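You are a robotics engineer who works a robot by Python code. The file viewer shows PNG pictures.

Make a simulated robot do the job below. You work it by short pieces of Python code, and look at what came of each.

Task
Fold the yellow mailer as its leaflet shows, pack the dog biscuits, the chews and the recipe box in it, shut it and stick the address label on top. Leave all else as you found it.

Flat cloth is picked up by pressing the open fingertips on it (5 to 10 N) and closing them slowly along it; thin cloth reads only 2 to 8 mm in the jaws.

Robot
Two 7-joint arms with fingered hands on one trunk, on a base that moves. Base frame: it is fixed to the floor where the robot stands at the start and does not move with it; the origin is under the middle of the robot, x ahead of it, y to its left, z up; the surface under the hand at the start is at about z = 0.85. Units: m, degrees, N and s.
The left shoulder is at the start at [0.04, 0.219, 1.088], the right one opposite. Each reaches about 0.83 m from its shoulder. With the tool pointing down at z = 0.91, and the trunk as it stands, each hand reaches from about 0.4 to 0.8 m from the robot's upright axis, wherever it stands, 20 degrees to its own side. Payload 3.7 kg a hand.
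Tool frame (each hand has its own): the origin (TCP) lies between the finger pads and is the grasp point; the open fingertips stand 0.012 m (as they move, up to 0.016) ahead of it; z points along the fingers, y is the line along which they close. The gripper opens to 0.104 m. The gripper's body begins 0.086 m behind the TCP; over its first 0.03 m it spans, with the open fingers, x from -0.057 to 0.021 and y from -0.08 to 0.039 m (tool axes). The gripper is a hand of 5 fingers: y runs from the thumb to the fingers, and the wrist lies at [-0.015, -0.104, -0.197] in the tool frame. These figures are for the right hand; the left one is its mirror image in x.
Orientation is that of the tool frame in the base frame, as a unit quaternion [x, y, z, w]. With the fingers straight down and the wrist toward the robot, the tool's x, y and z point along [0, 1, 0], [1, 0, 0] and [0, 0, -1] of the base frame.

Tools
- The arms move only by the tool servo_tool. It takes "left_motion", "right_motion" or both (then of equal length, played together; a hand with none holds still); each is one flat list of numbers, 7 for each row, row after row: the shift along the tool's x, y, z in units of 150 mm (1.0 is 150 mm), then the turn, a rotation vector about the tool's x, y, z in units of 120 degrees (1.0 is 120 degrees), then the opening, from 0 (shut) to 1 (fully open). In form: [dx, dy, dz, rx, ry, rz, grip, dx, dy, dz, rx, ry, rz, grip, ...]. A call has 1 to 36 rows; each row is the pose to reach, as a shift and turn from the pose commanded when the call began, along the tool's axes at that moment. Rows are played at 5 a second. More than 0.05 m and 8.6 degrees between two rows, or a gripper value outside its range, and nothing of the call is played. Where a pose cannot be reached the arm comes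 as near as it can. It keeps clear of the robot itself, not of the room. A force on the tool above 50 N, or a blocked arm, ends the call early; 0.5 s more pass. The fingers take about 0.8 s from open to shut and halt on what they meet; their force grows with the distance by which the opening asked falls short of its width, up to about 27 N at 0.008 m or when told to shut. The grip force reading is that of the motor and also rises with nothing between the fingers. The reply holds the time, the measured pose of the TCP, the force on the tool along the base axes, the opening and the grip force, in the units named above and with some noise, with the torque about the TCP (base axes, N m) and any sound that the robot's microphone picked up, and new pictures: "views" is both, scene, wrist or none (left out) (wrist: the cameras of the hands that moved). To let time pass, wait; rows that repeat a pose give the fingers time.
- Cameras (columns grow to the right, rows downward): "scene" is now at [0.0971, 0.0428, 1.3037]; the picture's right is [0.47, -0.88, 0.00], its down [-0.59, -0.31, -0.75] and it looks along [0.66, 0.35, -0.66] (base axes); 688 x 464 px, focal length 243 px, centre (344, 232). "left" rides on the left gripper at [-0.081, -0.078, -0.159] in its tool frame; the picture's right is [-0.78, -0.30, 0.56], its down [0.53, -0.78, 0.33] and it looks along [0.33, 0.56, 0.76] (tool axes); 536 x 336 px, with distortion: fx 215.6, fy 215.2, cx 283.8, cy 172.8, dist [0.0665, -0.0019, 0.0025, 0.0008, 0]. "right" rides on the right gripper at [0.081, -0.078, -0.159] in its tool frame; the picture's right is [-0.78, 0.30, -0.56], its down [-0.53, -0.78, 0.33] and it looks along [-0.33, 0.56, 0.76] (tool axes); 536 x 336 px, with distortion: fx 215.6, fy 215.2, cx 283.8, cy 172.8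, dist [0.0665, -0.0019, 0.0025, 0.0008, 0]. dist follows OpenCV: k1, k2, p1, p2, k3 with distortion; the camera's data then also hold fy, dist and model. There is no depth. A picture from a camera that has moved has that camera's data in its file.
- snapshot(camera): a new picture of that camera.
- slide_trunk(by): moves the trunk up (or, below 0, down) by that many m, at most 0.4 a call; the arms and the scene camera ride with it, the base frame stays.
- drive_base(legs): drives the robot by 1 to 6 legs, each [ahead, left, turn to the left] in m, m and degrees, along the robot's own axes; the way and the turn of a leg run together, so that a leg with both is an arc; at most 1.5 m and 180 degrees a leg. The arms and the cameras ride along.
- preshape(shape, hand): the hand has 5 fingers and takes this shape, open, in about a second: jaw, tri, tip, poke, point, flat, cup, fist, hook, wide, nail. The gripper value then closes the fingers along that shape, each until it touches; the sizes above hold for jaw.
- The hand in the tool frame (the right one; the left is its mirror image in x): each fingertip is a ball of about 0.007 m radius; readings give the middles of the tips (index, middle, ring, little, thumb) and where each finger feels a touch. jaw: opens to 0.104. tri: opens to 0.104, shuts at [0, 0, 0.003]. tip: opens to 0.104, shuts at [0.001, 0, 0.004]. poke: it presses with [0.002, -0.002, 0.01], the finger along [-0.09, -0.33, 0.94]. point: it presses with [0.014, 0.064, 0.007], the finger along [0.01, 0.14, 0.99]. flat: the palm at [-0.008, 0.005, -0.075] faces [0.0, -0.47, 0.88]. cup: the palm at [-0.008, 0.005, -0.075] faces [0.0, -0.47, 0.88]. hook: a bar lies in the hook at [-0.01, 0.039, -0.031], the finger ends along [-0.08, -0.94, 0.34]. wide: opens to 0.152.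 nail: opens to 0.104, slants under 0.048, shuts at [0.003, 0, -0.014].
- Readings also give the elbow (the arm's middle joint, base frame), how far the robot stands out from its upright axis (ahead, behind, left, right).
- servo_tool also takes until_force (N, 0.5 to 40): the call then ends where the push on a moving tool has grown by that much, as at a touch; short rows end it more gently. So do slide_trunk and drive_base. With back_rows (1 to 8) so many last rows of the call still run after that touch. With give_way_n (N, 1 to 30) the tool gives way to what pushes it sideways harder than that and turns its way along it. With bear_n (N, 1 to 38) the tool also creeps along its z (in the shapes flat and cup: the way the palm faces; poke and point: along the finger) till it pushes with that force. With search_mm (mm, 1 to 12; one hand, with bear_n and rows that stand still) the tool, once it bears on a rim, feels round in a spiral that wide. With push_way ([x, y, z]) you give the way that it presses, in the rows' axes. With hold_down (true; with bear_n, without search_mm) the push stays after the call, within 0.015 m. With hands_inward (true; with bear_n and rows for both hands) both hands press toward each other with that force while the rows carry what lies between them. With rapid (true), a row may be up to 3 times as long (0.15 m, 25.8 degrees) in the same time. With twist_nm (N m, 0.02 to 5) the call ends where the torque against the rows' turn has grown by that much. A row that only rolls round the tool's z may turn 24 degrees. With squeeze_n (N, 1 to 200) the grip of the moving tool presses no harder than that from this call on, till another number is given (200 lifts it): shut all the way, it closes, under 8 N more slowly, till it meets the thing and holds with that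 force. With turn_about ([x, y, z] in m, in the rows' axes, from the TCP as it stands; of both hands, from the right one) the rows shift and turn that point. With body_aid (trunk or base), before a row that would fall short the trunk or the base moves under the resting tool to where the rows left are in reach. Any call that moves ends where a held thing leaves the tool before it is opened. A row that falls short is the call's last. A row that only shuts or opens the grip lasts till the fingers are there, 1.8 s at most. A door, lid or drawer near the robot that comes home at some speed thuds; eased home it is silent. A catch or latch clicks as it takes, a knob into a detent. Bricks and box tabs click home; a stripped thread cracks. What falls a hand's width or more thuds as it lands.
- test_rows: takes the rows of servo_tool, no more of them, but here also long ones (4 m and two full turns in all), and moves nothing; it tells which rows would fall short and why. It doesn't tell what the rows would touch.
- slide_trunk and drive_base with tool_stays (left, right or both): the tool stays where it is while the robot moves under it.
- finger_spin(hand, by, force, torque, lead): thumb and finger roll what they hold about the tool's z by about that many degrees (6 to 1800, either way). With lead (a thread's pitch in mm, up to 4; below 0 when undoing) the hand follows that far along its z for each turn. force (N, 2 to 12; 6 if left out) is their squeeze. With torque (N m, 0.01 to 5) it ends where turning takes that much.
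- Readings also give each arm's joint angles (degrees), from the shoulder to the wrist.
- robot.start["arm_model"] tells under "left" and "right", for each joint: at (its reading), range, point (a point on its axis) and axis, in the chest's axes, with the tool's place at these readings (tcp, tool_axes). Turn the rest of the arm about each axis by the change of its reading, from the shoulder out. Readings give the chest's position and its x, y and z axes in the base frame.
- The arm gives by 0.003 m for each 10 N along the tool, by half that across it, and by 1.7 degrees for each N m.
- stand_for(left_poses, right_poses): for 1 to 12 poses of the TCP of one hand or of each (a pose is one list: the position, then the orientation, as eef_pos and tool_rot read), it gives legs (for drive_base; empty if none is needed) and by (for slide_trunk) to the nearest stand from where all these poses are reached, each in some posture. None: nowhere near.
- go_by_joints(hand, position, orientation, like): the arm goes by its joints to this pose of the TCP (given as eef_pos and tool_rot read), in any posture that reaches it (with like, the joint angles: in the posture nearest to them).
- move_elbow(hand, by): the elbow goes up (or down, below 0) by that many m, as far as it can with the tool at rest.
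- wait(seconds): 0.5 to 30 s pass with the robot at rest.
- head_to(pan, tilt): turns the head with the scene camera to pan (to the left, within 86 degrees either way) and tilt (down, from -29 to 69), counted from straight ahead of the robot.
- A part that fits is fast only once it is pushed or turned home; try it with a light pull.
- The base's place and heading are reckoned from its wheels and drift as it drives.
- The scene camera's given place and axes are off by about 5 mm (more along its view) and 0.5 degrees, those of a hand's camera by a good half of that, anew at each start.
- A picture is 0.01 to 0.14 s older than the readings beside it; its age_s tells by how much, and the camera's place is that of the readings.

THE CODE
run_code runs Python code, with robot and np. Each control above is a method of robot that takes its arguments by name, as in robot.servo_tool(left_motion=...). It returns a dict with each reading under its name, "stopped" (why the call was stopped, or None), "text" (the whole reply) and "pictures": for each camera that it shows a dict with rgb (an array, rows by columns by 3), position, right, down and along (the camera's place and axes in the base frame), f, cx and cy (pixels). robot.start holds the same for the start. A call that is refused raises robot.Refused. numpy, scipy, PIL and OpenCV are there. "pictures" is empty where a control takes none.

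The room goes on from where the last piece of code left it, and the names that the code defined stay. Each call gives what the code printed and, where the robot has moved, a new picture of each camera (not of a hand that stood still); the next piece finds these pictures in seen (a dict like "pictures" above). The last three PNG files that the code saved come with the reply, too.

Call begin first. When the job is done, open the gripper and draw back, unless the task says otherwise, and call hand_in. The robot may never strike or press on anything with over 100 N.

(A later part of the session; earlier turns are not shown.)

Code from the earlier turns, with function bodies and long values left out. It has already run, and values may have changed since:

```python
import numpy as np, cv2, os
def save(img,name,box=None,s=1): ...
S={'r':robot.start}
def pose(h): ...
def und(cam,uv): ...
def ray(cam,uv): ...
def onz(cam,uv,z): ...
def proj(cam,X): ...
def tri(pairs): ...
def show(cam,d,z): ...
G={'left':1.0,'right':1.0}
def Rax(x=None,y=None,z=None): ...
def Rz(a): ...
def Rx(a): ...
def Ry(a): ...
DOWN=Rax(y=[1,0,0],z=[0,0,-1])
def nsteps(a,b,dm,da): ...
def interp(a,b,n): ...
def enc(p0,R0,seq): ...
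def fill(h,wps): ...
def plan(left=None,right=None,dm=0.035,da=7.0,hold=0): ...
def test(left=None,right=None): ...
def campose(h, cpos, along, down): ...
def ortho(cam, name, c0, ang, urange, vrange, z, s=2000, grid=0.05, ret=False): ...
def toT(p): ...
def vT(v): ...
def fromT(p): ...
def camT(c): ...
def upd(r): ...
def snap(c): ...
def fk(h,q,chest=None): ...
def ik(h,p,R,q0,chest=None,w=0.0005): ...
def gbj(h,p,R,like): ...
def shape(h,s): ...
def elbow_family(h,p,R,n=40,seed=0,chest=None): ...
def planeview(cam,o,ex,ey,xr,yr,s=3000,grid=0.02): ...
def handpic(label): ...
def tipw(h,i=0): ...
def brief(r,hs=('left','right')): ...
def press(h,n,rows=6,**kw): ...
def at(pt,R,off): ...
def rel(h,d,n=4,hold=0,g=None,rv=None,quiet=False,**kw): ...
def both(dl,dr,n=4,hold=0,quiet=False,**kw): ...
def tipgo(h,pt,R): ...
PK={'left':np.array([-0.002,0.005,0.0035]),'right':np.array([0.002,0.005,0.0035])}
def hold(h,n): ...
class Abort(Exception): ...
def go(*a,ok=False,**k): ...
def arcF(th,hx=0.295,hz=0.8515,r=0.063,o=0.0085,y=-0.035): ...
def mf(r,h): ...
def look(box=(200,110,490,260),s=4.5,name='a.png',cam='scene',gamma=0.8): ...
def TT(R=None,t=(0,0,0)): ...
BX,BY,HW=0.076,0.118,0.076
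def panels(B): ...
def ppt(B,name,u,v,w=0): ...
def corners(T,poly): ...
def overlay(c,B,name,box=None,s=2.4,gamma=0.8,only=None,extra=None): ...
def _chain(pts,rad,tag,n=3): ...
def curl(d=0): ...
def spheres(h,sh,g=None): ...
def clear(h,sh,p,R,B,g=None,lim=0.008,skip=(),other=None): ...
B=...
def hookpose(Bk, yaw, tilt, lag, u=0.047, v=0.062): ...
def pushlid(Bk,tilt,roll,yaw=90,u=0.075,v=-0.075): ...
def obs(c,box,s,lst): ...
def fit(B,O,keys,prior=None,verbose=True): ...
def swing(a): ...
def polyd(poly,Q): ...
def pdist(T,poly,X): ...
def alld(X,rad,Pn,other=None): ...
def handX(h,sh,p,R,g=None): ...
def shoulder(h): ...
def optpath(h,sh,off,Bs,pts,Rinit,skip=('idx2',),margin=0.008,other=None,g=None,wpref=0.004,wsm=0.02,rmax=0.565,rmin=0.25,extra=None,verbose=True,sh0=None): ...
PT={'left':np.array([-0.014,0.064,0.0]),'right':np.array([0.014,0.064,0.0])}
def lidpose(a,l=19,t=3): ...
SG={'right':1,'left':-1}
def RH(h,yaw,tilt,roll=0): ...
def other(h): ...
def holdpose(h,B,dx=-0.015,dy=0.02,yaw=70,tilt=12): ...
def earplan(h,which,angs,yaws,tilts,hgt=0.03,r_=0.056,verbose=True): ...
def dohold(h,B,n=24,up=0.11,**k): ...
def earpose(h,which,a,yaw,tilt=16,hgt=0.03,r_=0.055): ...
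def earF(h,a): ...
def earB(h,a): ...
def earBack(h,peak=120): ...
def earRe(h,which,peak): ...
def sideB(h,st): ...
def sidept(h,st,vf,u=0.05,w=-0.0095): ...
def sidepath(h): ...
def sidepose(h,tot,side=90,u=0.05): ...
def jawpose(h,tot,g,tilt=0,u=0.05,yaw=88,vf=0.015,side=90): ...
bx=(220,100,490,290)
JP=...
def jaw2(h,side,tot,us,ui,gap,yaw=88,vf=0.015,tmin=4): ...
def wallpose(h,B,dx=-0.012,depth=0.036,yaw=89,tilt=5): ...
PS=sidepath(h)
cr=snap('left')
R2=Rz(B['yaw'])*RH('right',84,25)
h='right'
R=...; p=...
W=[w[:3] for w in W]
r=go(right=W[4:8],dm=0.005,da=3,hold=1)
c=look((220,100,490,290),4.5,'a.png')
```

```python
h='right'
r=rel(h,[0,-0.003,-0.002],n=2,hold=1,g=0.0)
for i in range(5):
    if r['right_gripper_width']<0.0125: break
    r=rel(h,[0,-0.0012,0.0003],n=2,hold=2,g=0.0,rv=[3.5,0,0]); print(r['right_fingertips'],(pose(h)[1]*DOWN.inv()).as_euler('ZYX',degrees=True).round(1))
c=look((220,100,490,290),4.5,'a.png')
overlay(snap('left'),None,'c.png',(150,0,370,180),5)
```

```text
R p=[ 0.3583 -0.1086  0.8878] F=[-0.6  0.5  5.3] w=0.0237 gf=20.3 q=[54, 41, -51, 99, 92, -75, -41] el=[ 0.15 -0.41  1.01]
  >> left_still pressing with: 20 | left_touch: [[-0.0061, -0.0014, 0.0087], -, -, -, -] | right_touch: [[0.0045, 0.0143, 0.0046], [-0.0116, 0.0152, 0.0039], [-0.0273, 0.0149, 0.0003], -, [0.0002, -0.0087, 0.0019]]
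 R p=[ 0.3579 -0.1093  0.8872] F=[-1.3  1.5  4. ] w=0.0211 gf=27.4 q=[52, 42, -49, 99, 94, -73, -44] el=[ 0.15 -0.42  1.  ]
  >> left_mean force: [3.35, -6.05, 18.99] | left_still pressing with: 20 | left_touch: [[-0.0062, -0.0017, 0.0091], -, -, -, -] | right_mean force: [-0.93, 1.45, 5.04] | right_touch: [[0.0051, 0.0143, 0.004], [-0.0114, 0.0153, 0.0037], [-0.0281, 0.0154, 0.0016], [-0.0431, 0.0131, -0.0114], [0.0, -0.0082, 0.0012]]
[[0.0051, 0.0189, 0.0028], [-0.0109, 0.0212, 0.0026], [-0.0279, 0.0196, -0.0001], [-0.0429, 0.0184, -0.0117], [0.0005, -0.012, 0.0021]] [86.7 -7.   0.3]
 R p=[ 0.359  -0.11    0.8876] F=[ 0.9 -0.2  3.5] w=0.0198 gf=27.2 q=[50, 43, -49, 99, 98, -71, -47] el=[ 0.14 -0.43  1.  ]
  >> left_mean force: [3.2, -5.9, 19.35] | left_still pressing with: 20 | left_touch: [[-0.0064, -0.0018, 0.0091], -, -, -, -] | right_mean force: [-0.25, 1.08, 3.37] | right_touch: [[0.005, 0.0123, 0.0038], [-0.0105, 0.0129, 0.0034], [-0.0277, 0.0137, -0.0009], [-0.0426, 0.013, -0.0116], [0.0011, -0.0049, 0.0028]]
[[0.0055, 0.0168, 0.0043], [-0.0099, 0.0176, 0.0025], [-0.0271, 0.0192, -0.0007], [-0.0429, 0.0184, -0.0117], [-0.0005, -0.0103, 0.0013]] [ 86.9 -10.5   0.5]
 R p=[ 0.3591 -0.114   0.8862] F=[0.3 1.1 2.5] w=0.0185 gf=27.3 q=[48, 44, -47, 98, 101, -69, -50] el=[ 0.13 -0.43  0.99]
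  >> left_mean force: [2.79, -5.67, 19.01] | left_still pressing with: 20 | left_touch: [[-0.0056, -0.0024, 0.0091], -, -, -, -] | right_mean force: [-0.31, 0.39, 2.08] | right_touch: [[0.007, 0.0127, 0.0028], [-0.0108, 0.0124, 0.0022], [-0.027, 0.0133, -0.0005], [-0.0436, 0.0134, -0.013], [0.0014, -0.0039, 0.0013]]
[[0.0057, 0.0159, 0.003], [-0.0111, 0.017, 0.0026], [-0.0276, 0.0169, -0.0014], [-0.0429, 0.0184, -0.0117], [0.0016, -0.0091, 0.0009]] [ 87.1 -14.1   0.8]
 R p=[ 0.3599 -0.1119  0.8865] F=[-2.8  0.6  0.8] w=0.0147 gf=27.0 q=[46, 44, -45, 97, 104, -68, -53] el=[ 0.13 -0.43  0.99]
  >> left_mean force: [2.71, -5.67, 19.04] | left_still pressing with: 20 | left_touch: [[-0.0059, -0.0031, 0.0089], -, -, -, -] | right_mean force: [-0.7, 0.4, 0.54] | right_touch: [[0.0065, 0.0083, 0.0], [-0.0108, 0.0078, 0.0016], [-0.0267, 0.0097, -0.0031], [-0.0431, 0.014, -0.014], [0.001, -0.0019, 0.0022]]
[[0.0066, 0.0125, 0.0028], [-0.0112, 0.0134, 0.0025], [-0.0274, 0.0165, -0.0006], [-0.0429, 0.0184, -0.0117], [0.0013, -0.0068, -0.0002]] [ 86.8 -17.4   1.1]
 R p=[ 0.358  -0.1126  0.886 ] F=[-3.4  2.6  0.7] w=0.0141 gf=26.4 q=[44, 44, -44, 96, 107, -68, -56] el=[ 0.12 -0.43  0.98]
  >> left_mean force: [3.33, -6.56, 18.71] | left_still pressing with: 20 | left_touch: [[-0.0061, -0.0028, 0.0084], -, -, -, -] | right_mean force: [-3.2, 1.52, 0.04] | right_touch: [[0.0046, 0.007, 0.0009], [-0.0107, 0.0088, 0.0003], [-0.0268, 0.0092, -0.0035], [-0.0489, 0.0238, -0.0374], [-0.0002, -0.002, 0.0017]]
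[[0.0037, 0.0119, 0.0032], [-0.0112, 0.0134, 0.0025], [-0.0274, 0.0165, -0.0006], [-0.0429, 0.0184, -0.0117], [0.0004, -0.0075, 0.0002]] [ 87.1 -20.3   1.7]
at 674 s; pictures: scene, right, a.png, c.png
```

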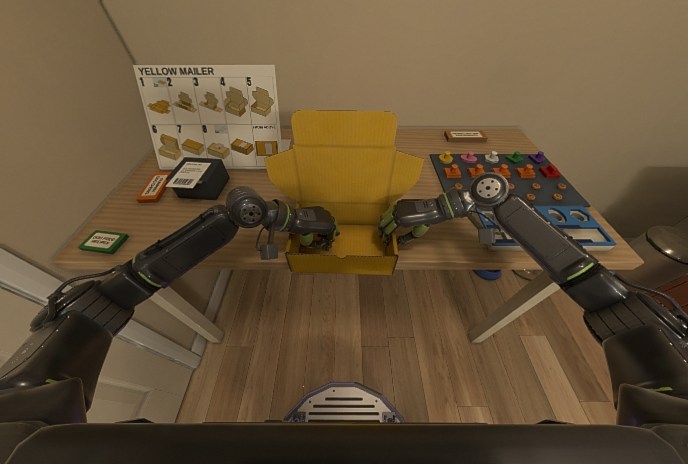

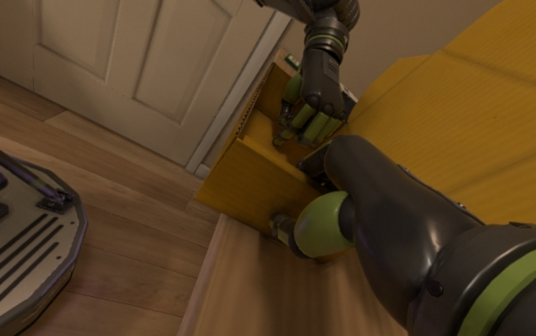

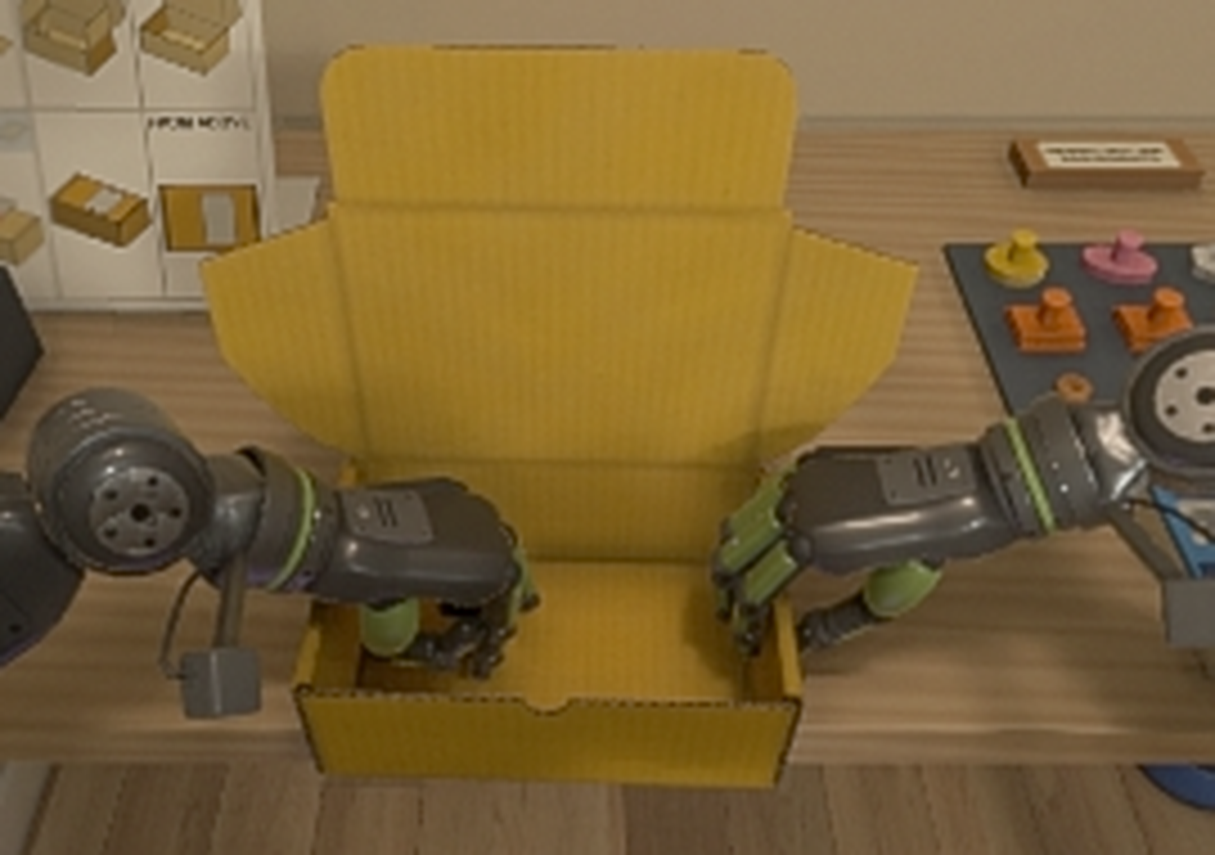

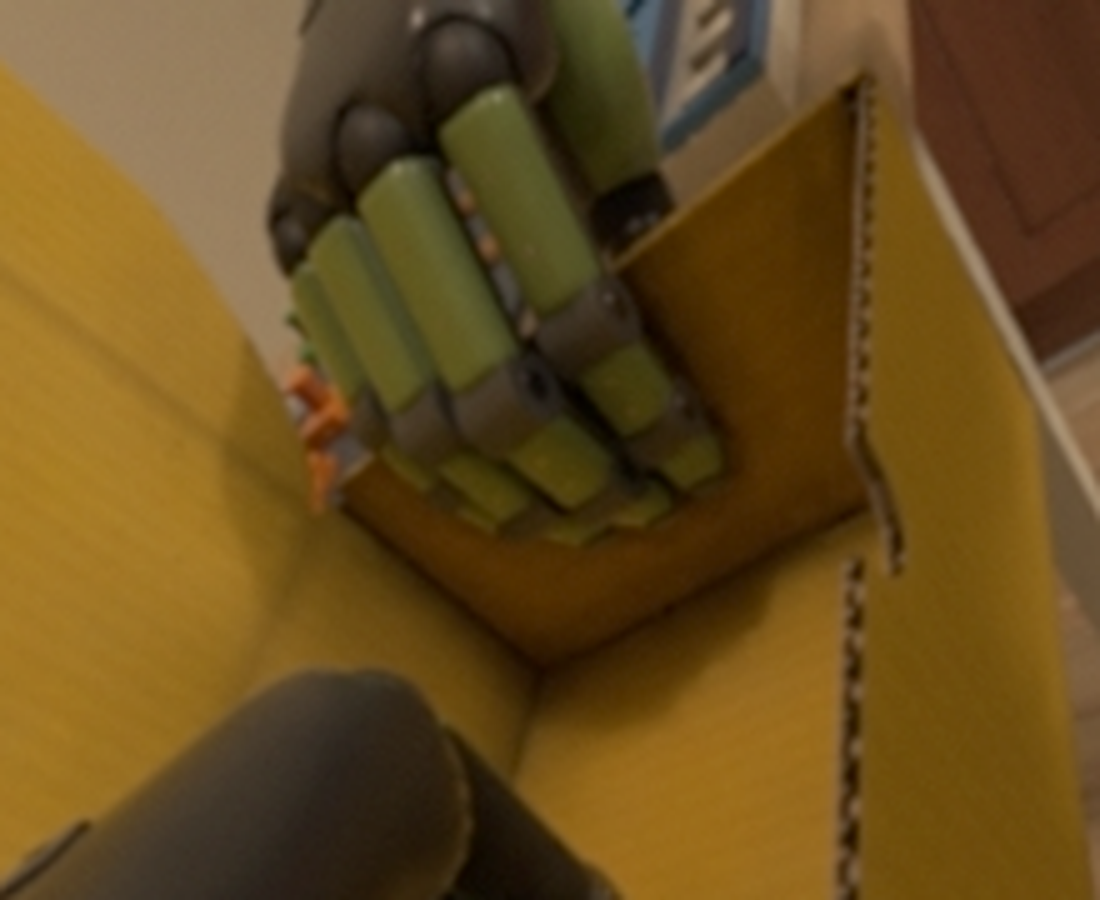

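```python
for i in range(4):
    r=rel(h,[0,-0.0005,-0.0008],n=2,hold=1,g=0.0,rv=[-3.8,0,0]); print(r['right_fingertips'][0],r['right_fingertips'][4],(pose(h)[1]*DOWN.inv()).as_euler('ZYX',degrees=True).round(1))
r=rel(h,[0,0,0],n=3,hold=2,g=0.16)
c=look((220,100,490,290),4.5,'a.png')
overlay(snap('left'),None,'c.png',(150,0,370,180),5)
```

```text
R p=[ 0.3588 -0.1143  0.8867] F=[-2.1  0.9 -0.3] w=0.0127 gf=26.8 q=[46, 44, -45, 97, 104, -69, -53] el=[ 0.13 -0.43  0.99]
  >> left_still pressing with: 20 | left_touch: [[-0.0087, -0.0036, 0.0092], -, -, -, -] | right_touch: [[0.0069, 0.008, 0.0022], [-0.0099, 0.0091, 0.0008], [-0.027, 0.0103, -0.0023], [-0.043, 0.0135, -0.0137], [0.0007, -0.0013, 0.0018]]
[0.0074, 0.012, 0.0028] [0.0012, -0.0072, 0.0002] [ 86.9 -17.2   1.3]
 R p=[ 0.3586 -0.1143  0.887 ] F=[ 0.6  1.  -0.1] w=0.0126 gf=27.2 q=[48, 44, -47, 98, 100, -70, -50] el=[ 0.14 -0.43  0.99]
  >> left_still pressing with: 20 | left_touch: [[-0.0061, -0.0031, 0.0079], -, -, -, -] | right_touch: [[0.0068, 0.0075, 0.0013], [-0.0099, 0.008, 0.001], [-0.0273, 0.0103, -0.0018], [-0.0432, 0.0131, -0.0135], [0.0011, -0.0023, 0.0019]]
[0.0074, 0.012, 0.0028] [-0.0004, -0.0069, 0.0013] [ 86.6 -13.5   1.1]
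 R p=[ 0.3576 -0.1131  0.8873] F=[0.2 2.4 2.9] w=0.0115 gf=26.9 q=[50, 44, -48, 98, 97, -71, -47] el=[ 0.14 -0.43  1.  ]
  >> left_still pressing with: 20 | left_touch: [[-0.0066, -0.0013, 0.0093], -, -, -, -] | right_touch: [[0.0053, 0.0069, 0.003], [-0.0106, 0.008, 0.0014], [-0.0282, 0.0091, -0.0025], [-0.0434, 0.0107, -0.0129], [-0.0002, -0.0025, 0.002]]
[0.0062, 0.0114, 0.0028] [-0.0004, -0.0069, 0.0013] [86.6 -9.7  0.6]
 R p=[ 0.3597 -0.1143  0.8869] F=[-0.1  1.6  3.9] w=0.0104 gf=27.4 q=[52, 43, -50, 99, 94, -73, -44] el=[ 0.15 -0.42  1.  ]
  >> left_still pressing with: 20 | left_touch: [[-0.0046, 0.0007, 0.0094], -, -, -, -] | right_touch: [[0.008, 0.0068, 0.0029], [-0.0112, 0.007, 0.0012], [-0.0282, 0.0086, -0.0016], [-0.0435, 0.0101, -0.0123], [0.0007, -0.0022, 0.0023]]
[0.0084, 0.0107, 0.0022] [-0.0002, -0.0071, 0.0024] [86.8 -6.2  0.3]
 R p=[ 0.3596 -0.1153  0.8861] F=[-0.1  1.   0. ] w=0.0147 gf=0.2 q=[52, 43, -50, 99, 94, -73, -44] el=[ 0.15 -0.42  1.  ]
  >> left_mean force: [-5.87, 5.49, 20.74] | left_still pressing with: 20 | left_touch: [[-0.0042, 0.0094, 0.0111], -, -, -, -] | right_mean force: [-0.19, 0.34, 0.38] | right_touch: [-, [-0.0115, 0.0062, 0.0012], -, -, [0.0007, -0.0041, 0.0024]] | heard: click, click
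at 681 s; pictures: scene, right, left, a.png, c.png
```

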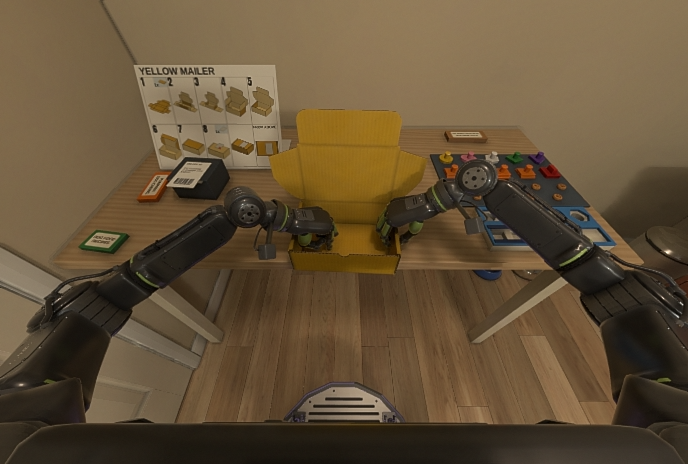

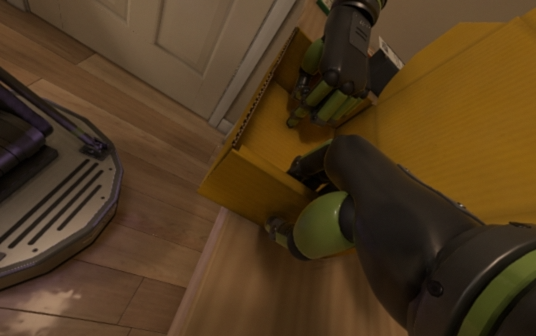

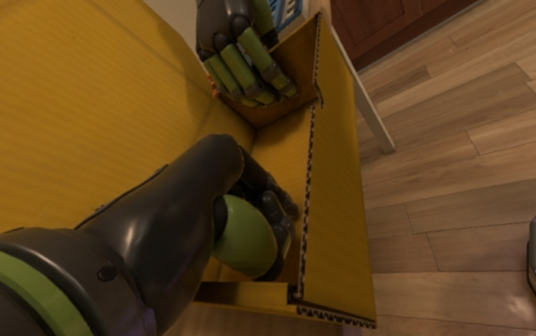

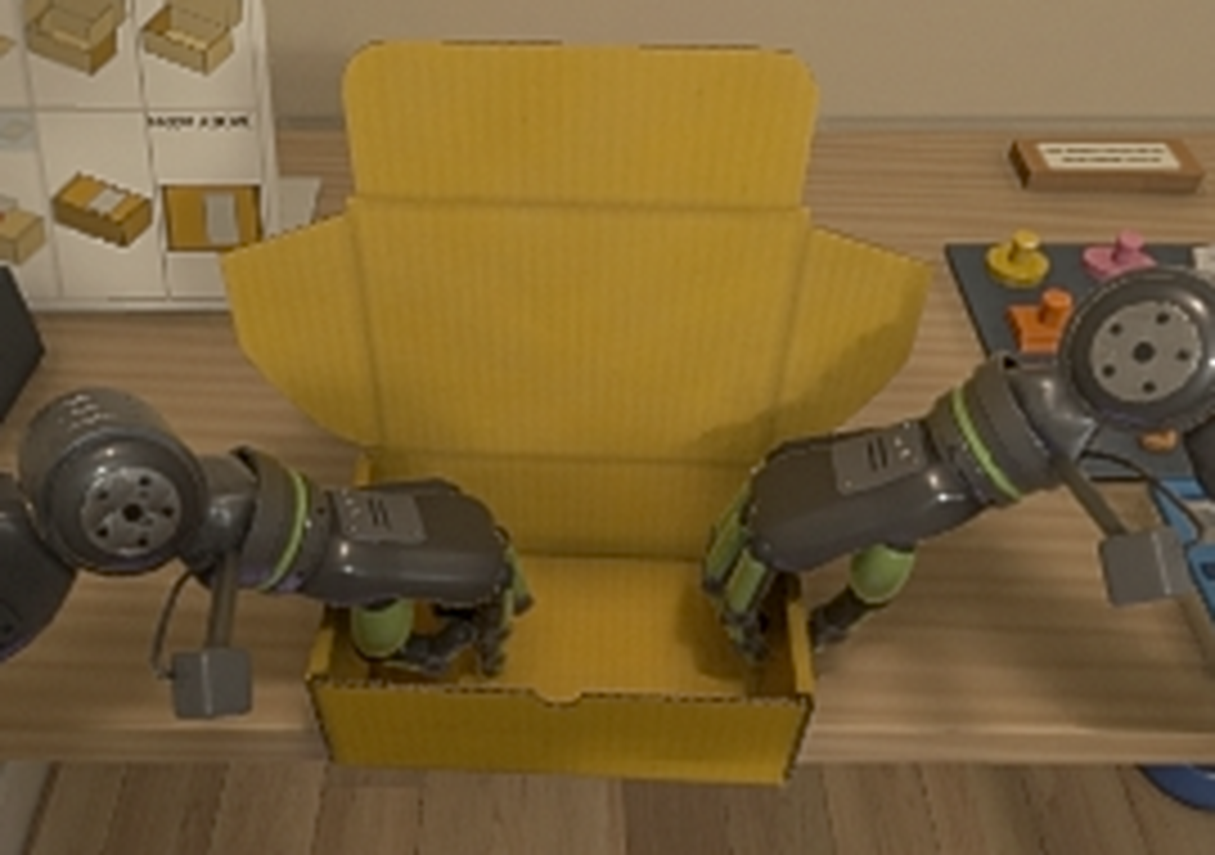

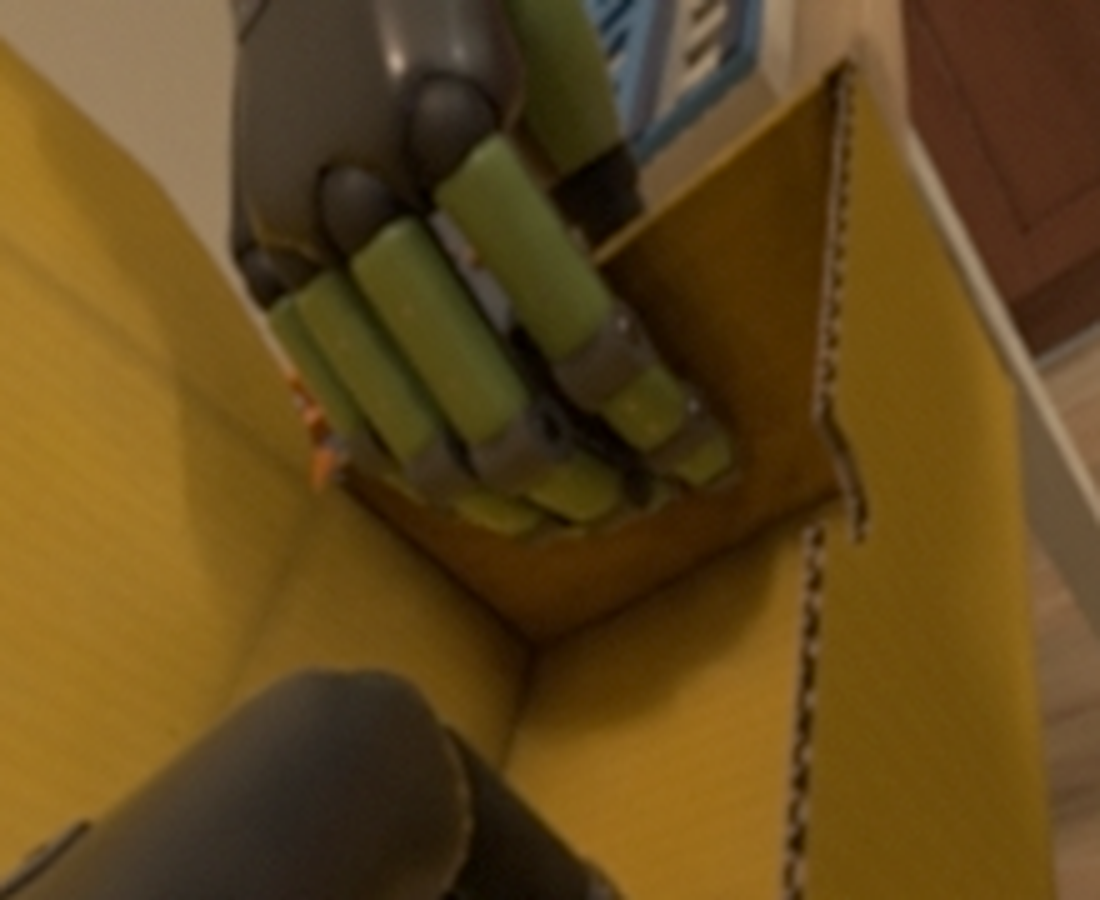

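```python
B.update(sR=90,tR=90,iR=90)
r=rel('right',[0,0,0],n=2,g=0.4,quiet=True)
p,R=pose('right'); go(right=[(p+[0,0,0.08],R),(p+[-0.02,-0.10,0.16],RH('right',70,15))],dm=0.02,quiet=True)
r=rel('left',[0,0,0.015],n=3,quiet=True)
p,R=pose('left'); go(left=[(p+[0,0,0.10],R),(p+[-0.02,0.14,0.18],R)],dm=0.02)
c=look((220,100,490,290),4.5,'a.png')
overlay(snap('right'),None,'c.png',None,2.2)
overlay(snap('left'),None,'b.png',None,2.2)
```

```text
L p=[0.3394 0.1873 1.0441] F=[ 0.2  0.5 -0.2] w=0.0002 gf=0.0 q=[59, 57, -34, 110, 105, -78, -25] el=[0.11 0.48 1.06]
at 691 s; pictures: scene, right, left, a.png, c.png, b.png
```

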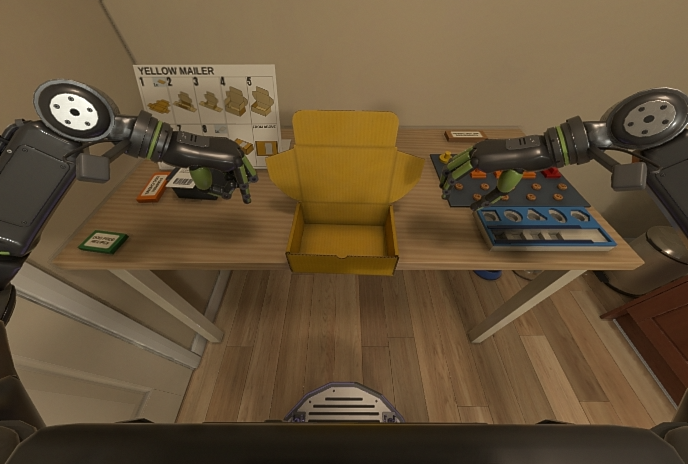

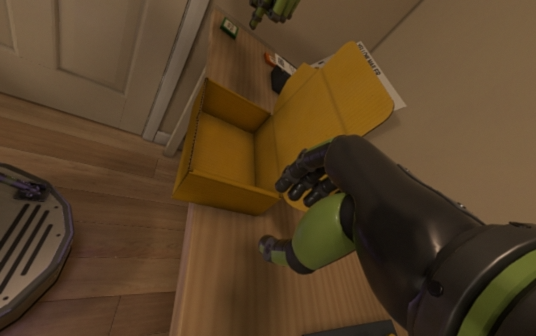

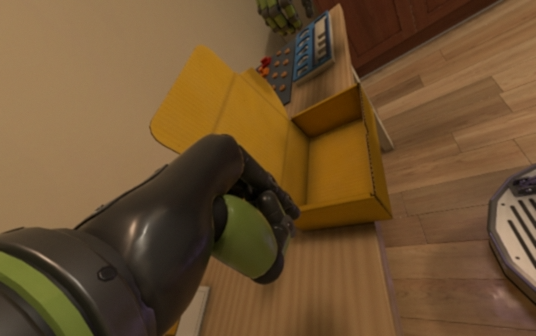

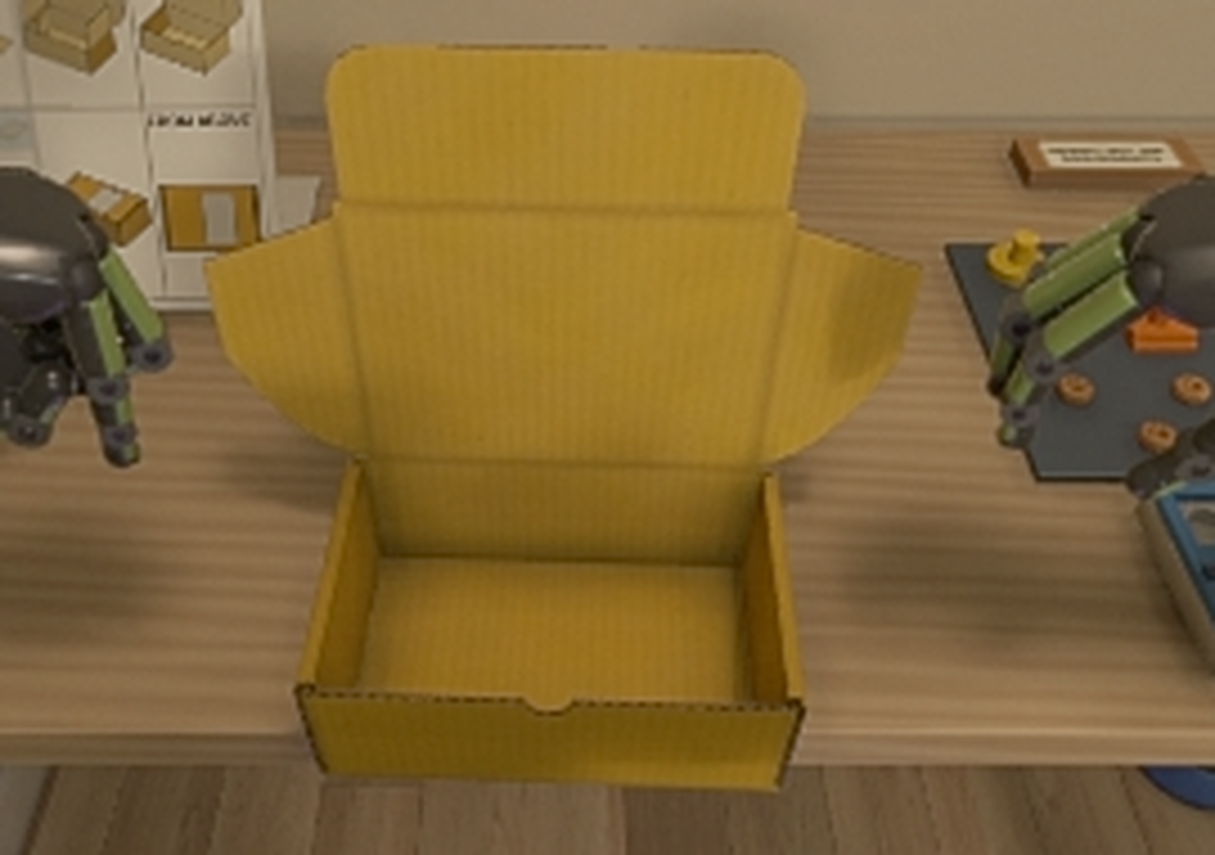

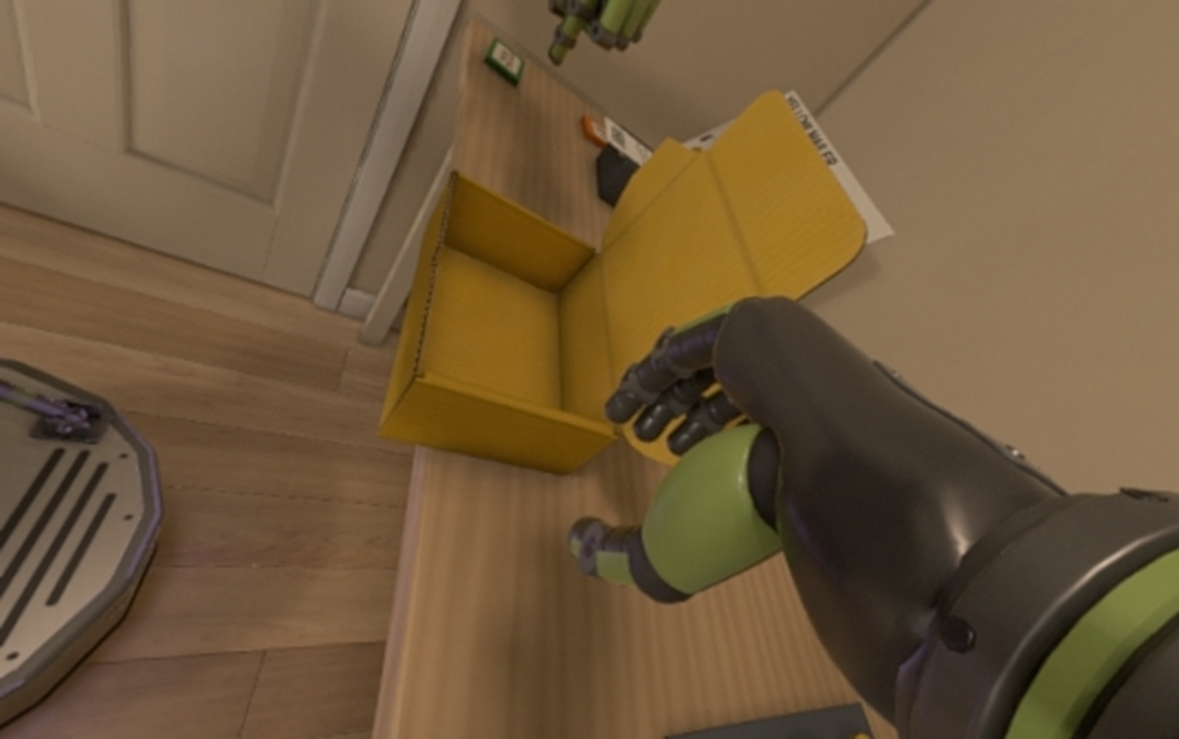

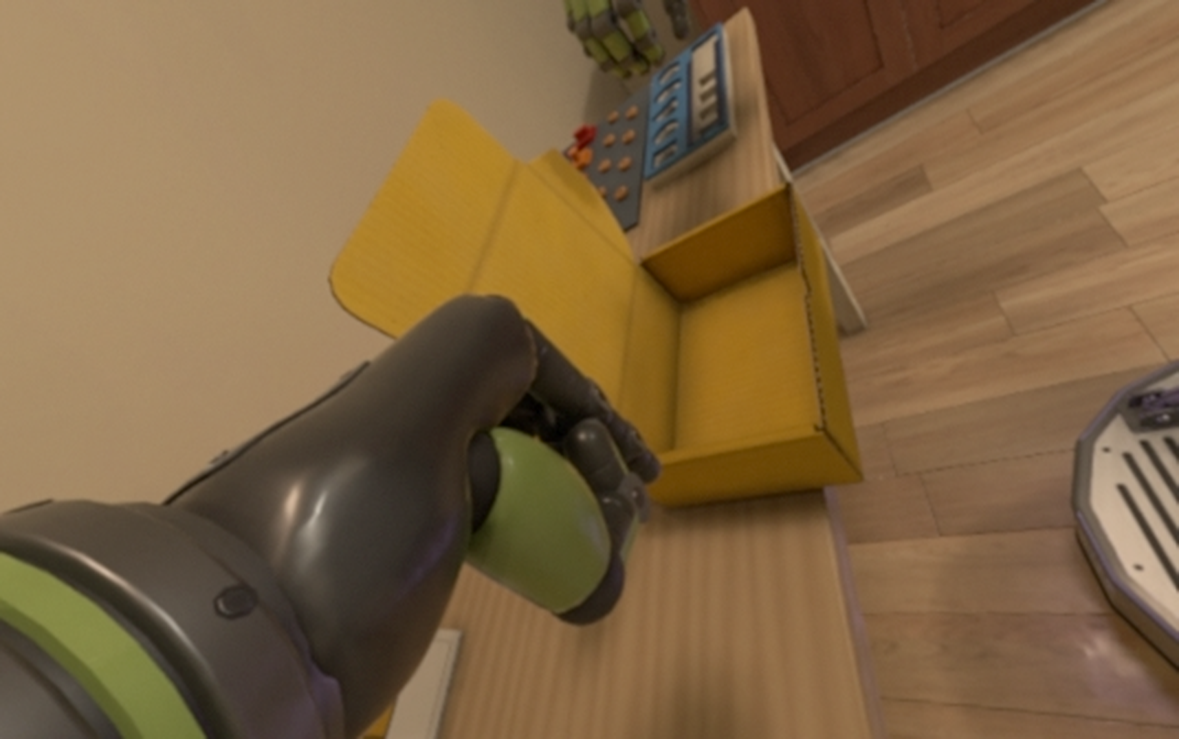

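```python
cs=c
O=obs(cs,bx,4.5,[('front',HW-.011,0,(551,713)),('sR',HW,-BX,(803,704)),('lid',.148,.107,(334,202)),('lid',.148,-.107,(796,211)),('sL',HW,BX,(297,689)),('sR',HW,BX,(777,474)),('sL',HW,-BX,(349,460))])
B2=fit(B,O,['x','y','yaw','lid']); B.update(x=B2['x']-0.002,y=B2['y'],yaw=B2['yaw'],lid=B2['lid'])
shape('right','poke'); G['right']=0
PP={}
for h,s in (('left',1),('right',-1)):
    R=RH(h,50,50); PP[h]=[(at([x,s*0.075,0.885],R,PK[h]),R) for x in (0.272,0.345)]
for h in PP:
    q=S['r'][h+'_joint angles']
    for i,(p,R) in enumerate(PP[h]):
        b=B if i==0 else dict(B,x=0.43,yaw=0)
        q,e,ea,el=ik(h,p,R,q); print(h,p.round(3),q.round(),e,el,clear(h,'poke',p,R,b,lim=0.008,other=(other(h),'poke')+PP[other(h)][i]))
print(onz(cs,[[487,279],[525,277],[475,340],[344,381]],0.0).round(3), onz(cs,[[344,381]],0.25).round(3))
```

```text
{'x': 0.3746, 'y': 0.003, 'yaw': -2.1, 'lid': -5.9}
 res mm [1.2 0.8 0.5 0.6 0.7 0.7 1.7]
right poke 0.0001 [[0.0001, 0.0115, 0.0059], [-0.0093, -0.0041, -0.041], [-0.0252, -0.0064, -0.0498], [-0.0383, -0.0094, -0.057], [0.0364, 0.0397, -0.0302]]
left [0.27  0.081 0.883] [  3.  62. -44. 131.  98.   8. -56.] 0.0 [-0.029  0.491  0.982] {'rng0-front': 5, 'lit0-front': 5, 'lit0-eFL': 5, 'lit0-sL': 5, 'lit0-tL': 7}
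left [0.343 0.081 0.883] [ 12.  53. -41. 119. 102.  -3. -55.] 0.0 [0.006 0.464 0.95 ] {'idx1-front': 4, 'idx2-front': 0, 'mid0-front': -5, 'mid1-front': -1, 'rng0-front': -6, 'rng1-front': -10, 'rng2-front': 4, 'lit0-front': 0, 'lit1-front': 1, 'rng0-eFL': 3, 'rng1-eFL': -4, 'rng2-eFL': 4, 'lit0-eFL': -2, 'lit1-eFL': 1, 'rng0-sL': 3, 'rng1-sL': 0, 'rng2-sL': 4, 'lit0-sL': -6, 'lit1-sL': -3, 'rng0-tL': -1, 'rng1-tL': -2, 'lit0-tL': -6, 'lit1-tL': -1, 'rng0-iL': -1, 'rng1-iL': -4, 'lit0-iL': 2, 'lit1-iL': 5}
right [ 0.27  -0.081  0.883] [  4.  62. -46. 131. 102.   9. -59.] 0.0 [-0.025 -0.494  0.983] {'mid0-front': 7, 'rng0-front': -3, 'rng1-front': 2, 'lit0-front': 8, 'rng0-eFR': -1, 'rng1-eFR': 2, 'lit0-eFR': 8, 'rng0-sR': 1, 'rng1-sR': 3, 'lit0-sR': 5, 'rng0-tR': 1, 'rng1-tR': 6, 'lit0-tR': 5, 'rng0-iR': 1, 'rng1-iR': 6}
right [ 0.343 -0.081  0.883] [ 15.  55. -45. 120. 104.  -0. -57.] 0.0 [ 0.014 -0.471  0.958] {'idx1-front': 4, 'idx2-front': 0, 'mid0-front': -5, 'mid1-front': -1, 'rng0-front': -6, 'rng1-front': -10, 'rng2-front': 7, 'lit0-front': 6, 'lit1-front': 7, 'rng0-eFR': -3, 'rng1-eFR': -7, 'rng2-eFR': 7, 'lit0-eFR': 4, 'lit1-eFR': 7, 'rng0-sR': 1, 'rng1-sR': -4, 'rng2-sR': 6, 'lit0-sR': 0, 'lit1-sR': 3, 'rng0-tR': -7, 'rng1-tR': -4, 'lit0-tR': 0, 'lit1-tR': 4, 'rng0-iR': -7, 'rng1-iR': -6, 'lit0-iR': 8}
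[[ 0.758 -0.886  0.   ]
 [ 0.773 -1.129  0.   ]
 [ 0.397 -0.688  0.   ]
 [ 0.209  0.002  0.   ]] [[0.172 0.002 0.25 ]]
at 693 s; pictures: scene, right
```

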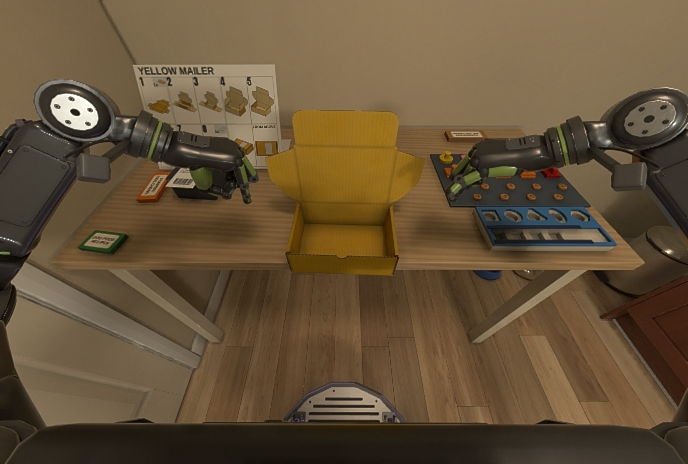

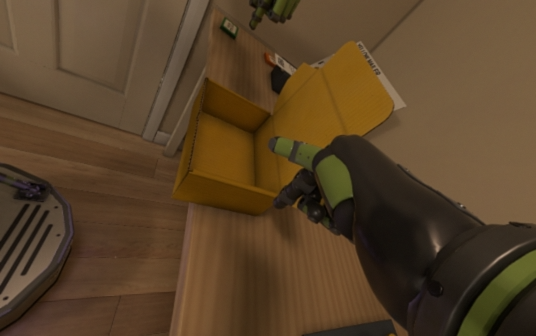

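```python
r=upd(robot.wait(seconds=0.6)); print(r['right_fingertips'])
for sh,OFF in (('poke',PK),('point',PT)):
  for yaw,tilt in ((20,55),(30,60),(30,45),(40,40)):
    h='right'; R=RH(h,yaw,tilt); out=[]
    for x,b in ((0.290,B),(0.345,dict(B,x=0.43,yaw=0))):
        p=at([x,-0.075,0.888],R,OFF[h]); w=p+R.apply([-0.015,-0.104,-0.197])
        out.append((round(np.linalg.norm(w-shoulder(h)),3),w.round(2),clear(h,sh,p,R,b,lim=0.004)))
    print(sh,yaw,tilt,out)
```

```text
[[0.0028, -0.0042, 0.0023], [-0.0093, -0.0036, -0.0467], [-0.0255, -0.0072, -0.0559], [-0.0379, -0.0093, -0.0619], [0.0155, 0.0091, -0.0385]]
poke 20 55 [(np.float64(0.27), array([ 0.08, -0.17,  0.91]), {'idx1-front': 0, 'idx2-front': -6, 'mid0-front': 1, 'rng0-front': -1, 'rng0-eFR': 0, 'rng0-sR': 1, 'rng0-tR': 3, 'rng0-iR': 3}), (np.float64(0.301), array([ 0.14, -0.17,  0.91]), {'idx2-front': -1})]
poke 30 60 [(np.float64(0.292), array([ 0.1 , -0.2 ,  0.89]), {'idx1-front': 1, 'idx2-front': -6, 'mid0-front': 1, 'rng0-front': -3, 'rng1-front': 2, 'rng0-eFR': -3, 'rng1-eFR': 2, 'rng0-sR': -2, 'rng1-sR': 2, 'rng0-tR': 0, 'rng0-iR': 1}), (np.float64(0.324), array([ 0.16, -0.2 ,  0.89]), {'idx2-front': -1, 'rng0-front': 3, 'rng0-eFR': 3})]
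poke 30 45 [(np.float64(0.249), array([ 0.11, -0.2 ,  0.95]), {'idx1-front': -3, 'idx2-front': -6, 'mid0-front': -3, 'mid1-front': -4, 'rng0-front': -4, 'rng1-front': -7, 'rng0-eFR': -2, 'rng1-eFR': -7, 'rng0-sR': -1, 'rng1-sR': -4, 'rng0-tR': -5, 'rng1-tR': -4, 'rng0-iR': -5, 'rng1-iR': -3}), (np.float64(0.287), array([ 0.16, -0.2 ,  0.95]), {'idx1-front': 3, 'idx2-front': 0, 'mid0-front': -1, 'mid1-front': 2, 'rng0-front': -4, 'rng1-front': -1, 'rng0-eFR': 0, 'rng1-eFR': 0, 'rng0-sR': 2, 'rng1-sR': 3, 'rng0-tR': -1, 'rng1-tR': 3, 'rng0-iR': -1, 'rng1-iR': 3})]
poke 40 40 [(np.float64(0.255), array([ 0.14, -0.22,  0.97]), {'idx0-front': 3, 'idx1-front': -4, 'idx2-front': -6, 'mid0-front': -1, 'mid1-front': -9, 'rng0-front': 3, 'rng1-front': -8, 'rng0-eFR': 1, 'rng1-eFR': -8, 'rng0-sR': 3, 'rng1-sR': -6, 'rng2-sR': 3, 'lit0-sR': 2, 'lit1-sR': 3, 'rng0-tR': -3, 'rng1-tR': -9, 'lit0-tR': 2, 'lit1-tR': 3, 'rng0-iR': -3, 'rng1-iR': -9}), (np.float64(0.298), array([ 0.19, -0.22,  0.97]), {'idx1-front': 2, 'idx2-front': 0, 'mid0-front': -3, 'mid1-front': -4, 'rng0-front': -2, 'rng1-front': -9, 'lit0-front': 3, 'lit1-front': 4, 'rng0-eFR': 3, 'rng1-eFR': -3, 'rng1-sR': 0, 'lit0-sR': 0, 'lit1-sR': 0, 'rng0-tR': -1, 'rng1-tR': -5, 'lit0-tR': 0, 'lit1-tR': 1, 'rng0-iR': -1, 'rng1-iR': -5})]
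point 20 55 [(np.float64(0.301), array([ 0.06, -0.19,  0.86]), {'idx2-front': -6}), (np.float64(0.325), array([ 0.11, -0.19,  0.86]), {'idx2-front': 0})]
point 30 60 [(np.float64(0.331), array([ 0.08, -0.23,  0.84]), {'idx2-front': -6}), (np.float64(0.357), array([ 0.14, -0.23,  0.84]), {'idx2-front': 0})]
point 30 45 [(np.float64(0.269), array([ 0.08, -0.23,  0.91]), {'idx1-front': 2, 'idx2-front': -6}), (np.float64(0.3), array([ 0.14, -0.23,  0.91]), {'idx2-front': 0})]
point 40 40 [(np.float64(0.271), array([ 0.11, -0.26,  0.93]), {'idx1-front': 0, 'idx2-front': -6}), (np.float64(0.308), array([ 0.17, -0.26,  0.93]), {'idx2-front': 0})]
at 693 s; pictures: scene
```

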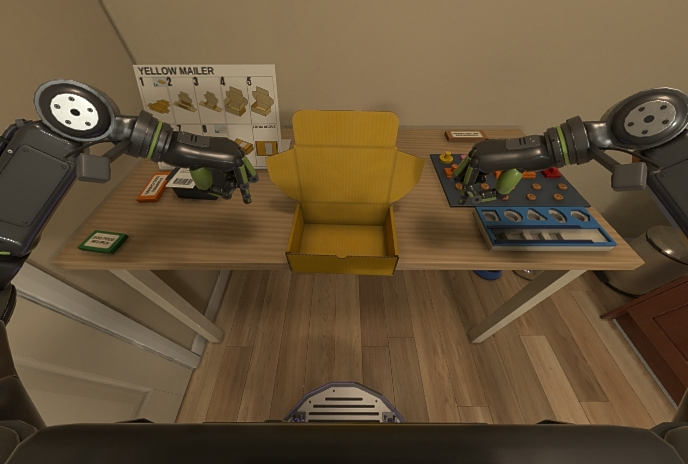

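```python
shape('left','jaw'); shape('right','jaw')
WP={h:wallpose(h,B,yaw=86) for h in ('left','right')}
Bt=dict(B,x=0.432,y=0.0,yaw=0); WT={h:wallpose(h,Bt,yaw=86) for h in WP}
for h in WP:
    a=clear(h,'jaw',*WP[h],B,0.45,lim=0.006); b=clear(h,'jaw',WP[h][0]+[0,0,0.07],WP[h][1],B,0.45,lim=0.006); print(a,b); assert not a and not b
    print(ik(h,*WT[h],S['r'][h+'_joint angles']))
r=go(**{h:[(WP[h][0]+[0,0,0.08],WP[h][1],0.45),(WP[h][0],WP[h][1],0.45)] for h in WP},dm=0.02,quiet=True)
r=go(**{h:[(WP[h][0],WP[h][1],0.0)] for h in WP},hold=1,squeeze_n=8)
r=go(**{h:[(WT[h][0],WT[h][1],0.0)] for h in WP},dm=0.008,hold=1)
r=go(**{h:[(WT[h][0],WT[h][1],0.45)] for h in WP},hold=1,quiet=True,squeeze_n=200)
r=go(**{h:[(WT[h][0]+[0,0,0.08],WT[h][1],0.45),(WT[h][0]+[-0.08,-SG[h]*0.08,0.17],RH(h,60,15),0.6)] for h in WP},dm=0.02)
c=look((220,80,490,270),4.5,'a.png'); overlay(c,Bt,'a.png',(220,80,490,270),4.5)
```

```text
left jaw 0.0955 [[-0.0055, 0.057, 0.0043], [0.0112, 0.0556, 0.0041], [0.0275, 0.0499, 0.0017], [0.0443, 0.0486, -0.0134], [-0.0012, -0.0577, 0.002]]
right jaw 0.0972 [[0.0043, 0.0513, 0.0059], [-0.0117, 0.0558, 0.0045], [-0.0278, 0.0497, 0.002], [-0.0439, 0.0484, -0.0153], [0.0008, -0.056, 0.0035]]
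{} {}
(array([ 58.4,  34.8, -50. ,  83.2,  93.3, -77.7, -49.9]), 0.0, 0.0, array([0.184, 0.387, 1.013]))
{} {}
(array([ 59.4,  35.6, -52. ,  83.6,  94.3, -76.5, -49.5]), 0.0, 0.0, array([ 0.185, -0.392,  1.017]))
 L p=[0.3635 0.1169 0.8923] F=[0.3 0.  0.3] w=0.0302 gf=0.0 q=[54, 41, -49, 98, 94, -76, -44] el=[0.15 0.42 1.01]
 R p=[ 0.3553 -0.1127  0.8937] F=[-0.9  0.4 -0.5] w=0.0271 gf=0.0 q=[52, 44, -50, 103, 92, -72, -38] el=[ 0.15 -0.43  1.01]
 L p=[0.4209 0.1142 0.8954] F=[ 0.9 -2.2  0.2] w=0.0068 gf=7.9 q=[58, 35, -50, 84, 93, -78, -50] el=[0.18 0.39 1.01]
 R p=[ 0.4192 -0.1137  0.8924] F=[-0.9  3.1  1. ] w=0.0031 gf=8.0 q=[59, 35, -51, 84, 94, -77, -50] el=[ 0.18 -0.39  1.02]
  >> left_touch: [[-0.0053, 0.0027, 0.0037], [0.0111, 0.0041, 0.0037], [0.0282, 0.0051, -0.0003], -, [-0.0002, -0.0062, 0.0025]] | right_touch: [[0.006, 0.003, 0.0034], [-0.0119, 0.0043, 0.0041], -, [-0.0434, 0.0082, -0.0121], [0.0015, -0.0063, 0.0027]]
 L p=[0.3398 0.1963 1.0627] F=[-0.5 -0.2  0.5] w=0.0634 gf=0.2 q=[58, 63, -32, 116, 101, -71, -14] el=[0.09 0.5  1.07]
 R p=[ 0.3358 -0.1948  1.0628] F=[ 0.2 -0.  -0.2] w=0.0624 gf=0.1 q=[58, 65, -33, 117, 102, -69, -13] el=[ 0.08 -0.5   1.08]
  off right [-0.0042 -0.     -0.0007] 0.6
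at 706 s; pictures: scene, right, left, a.png
```

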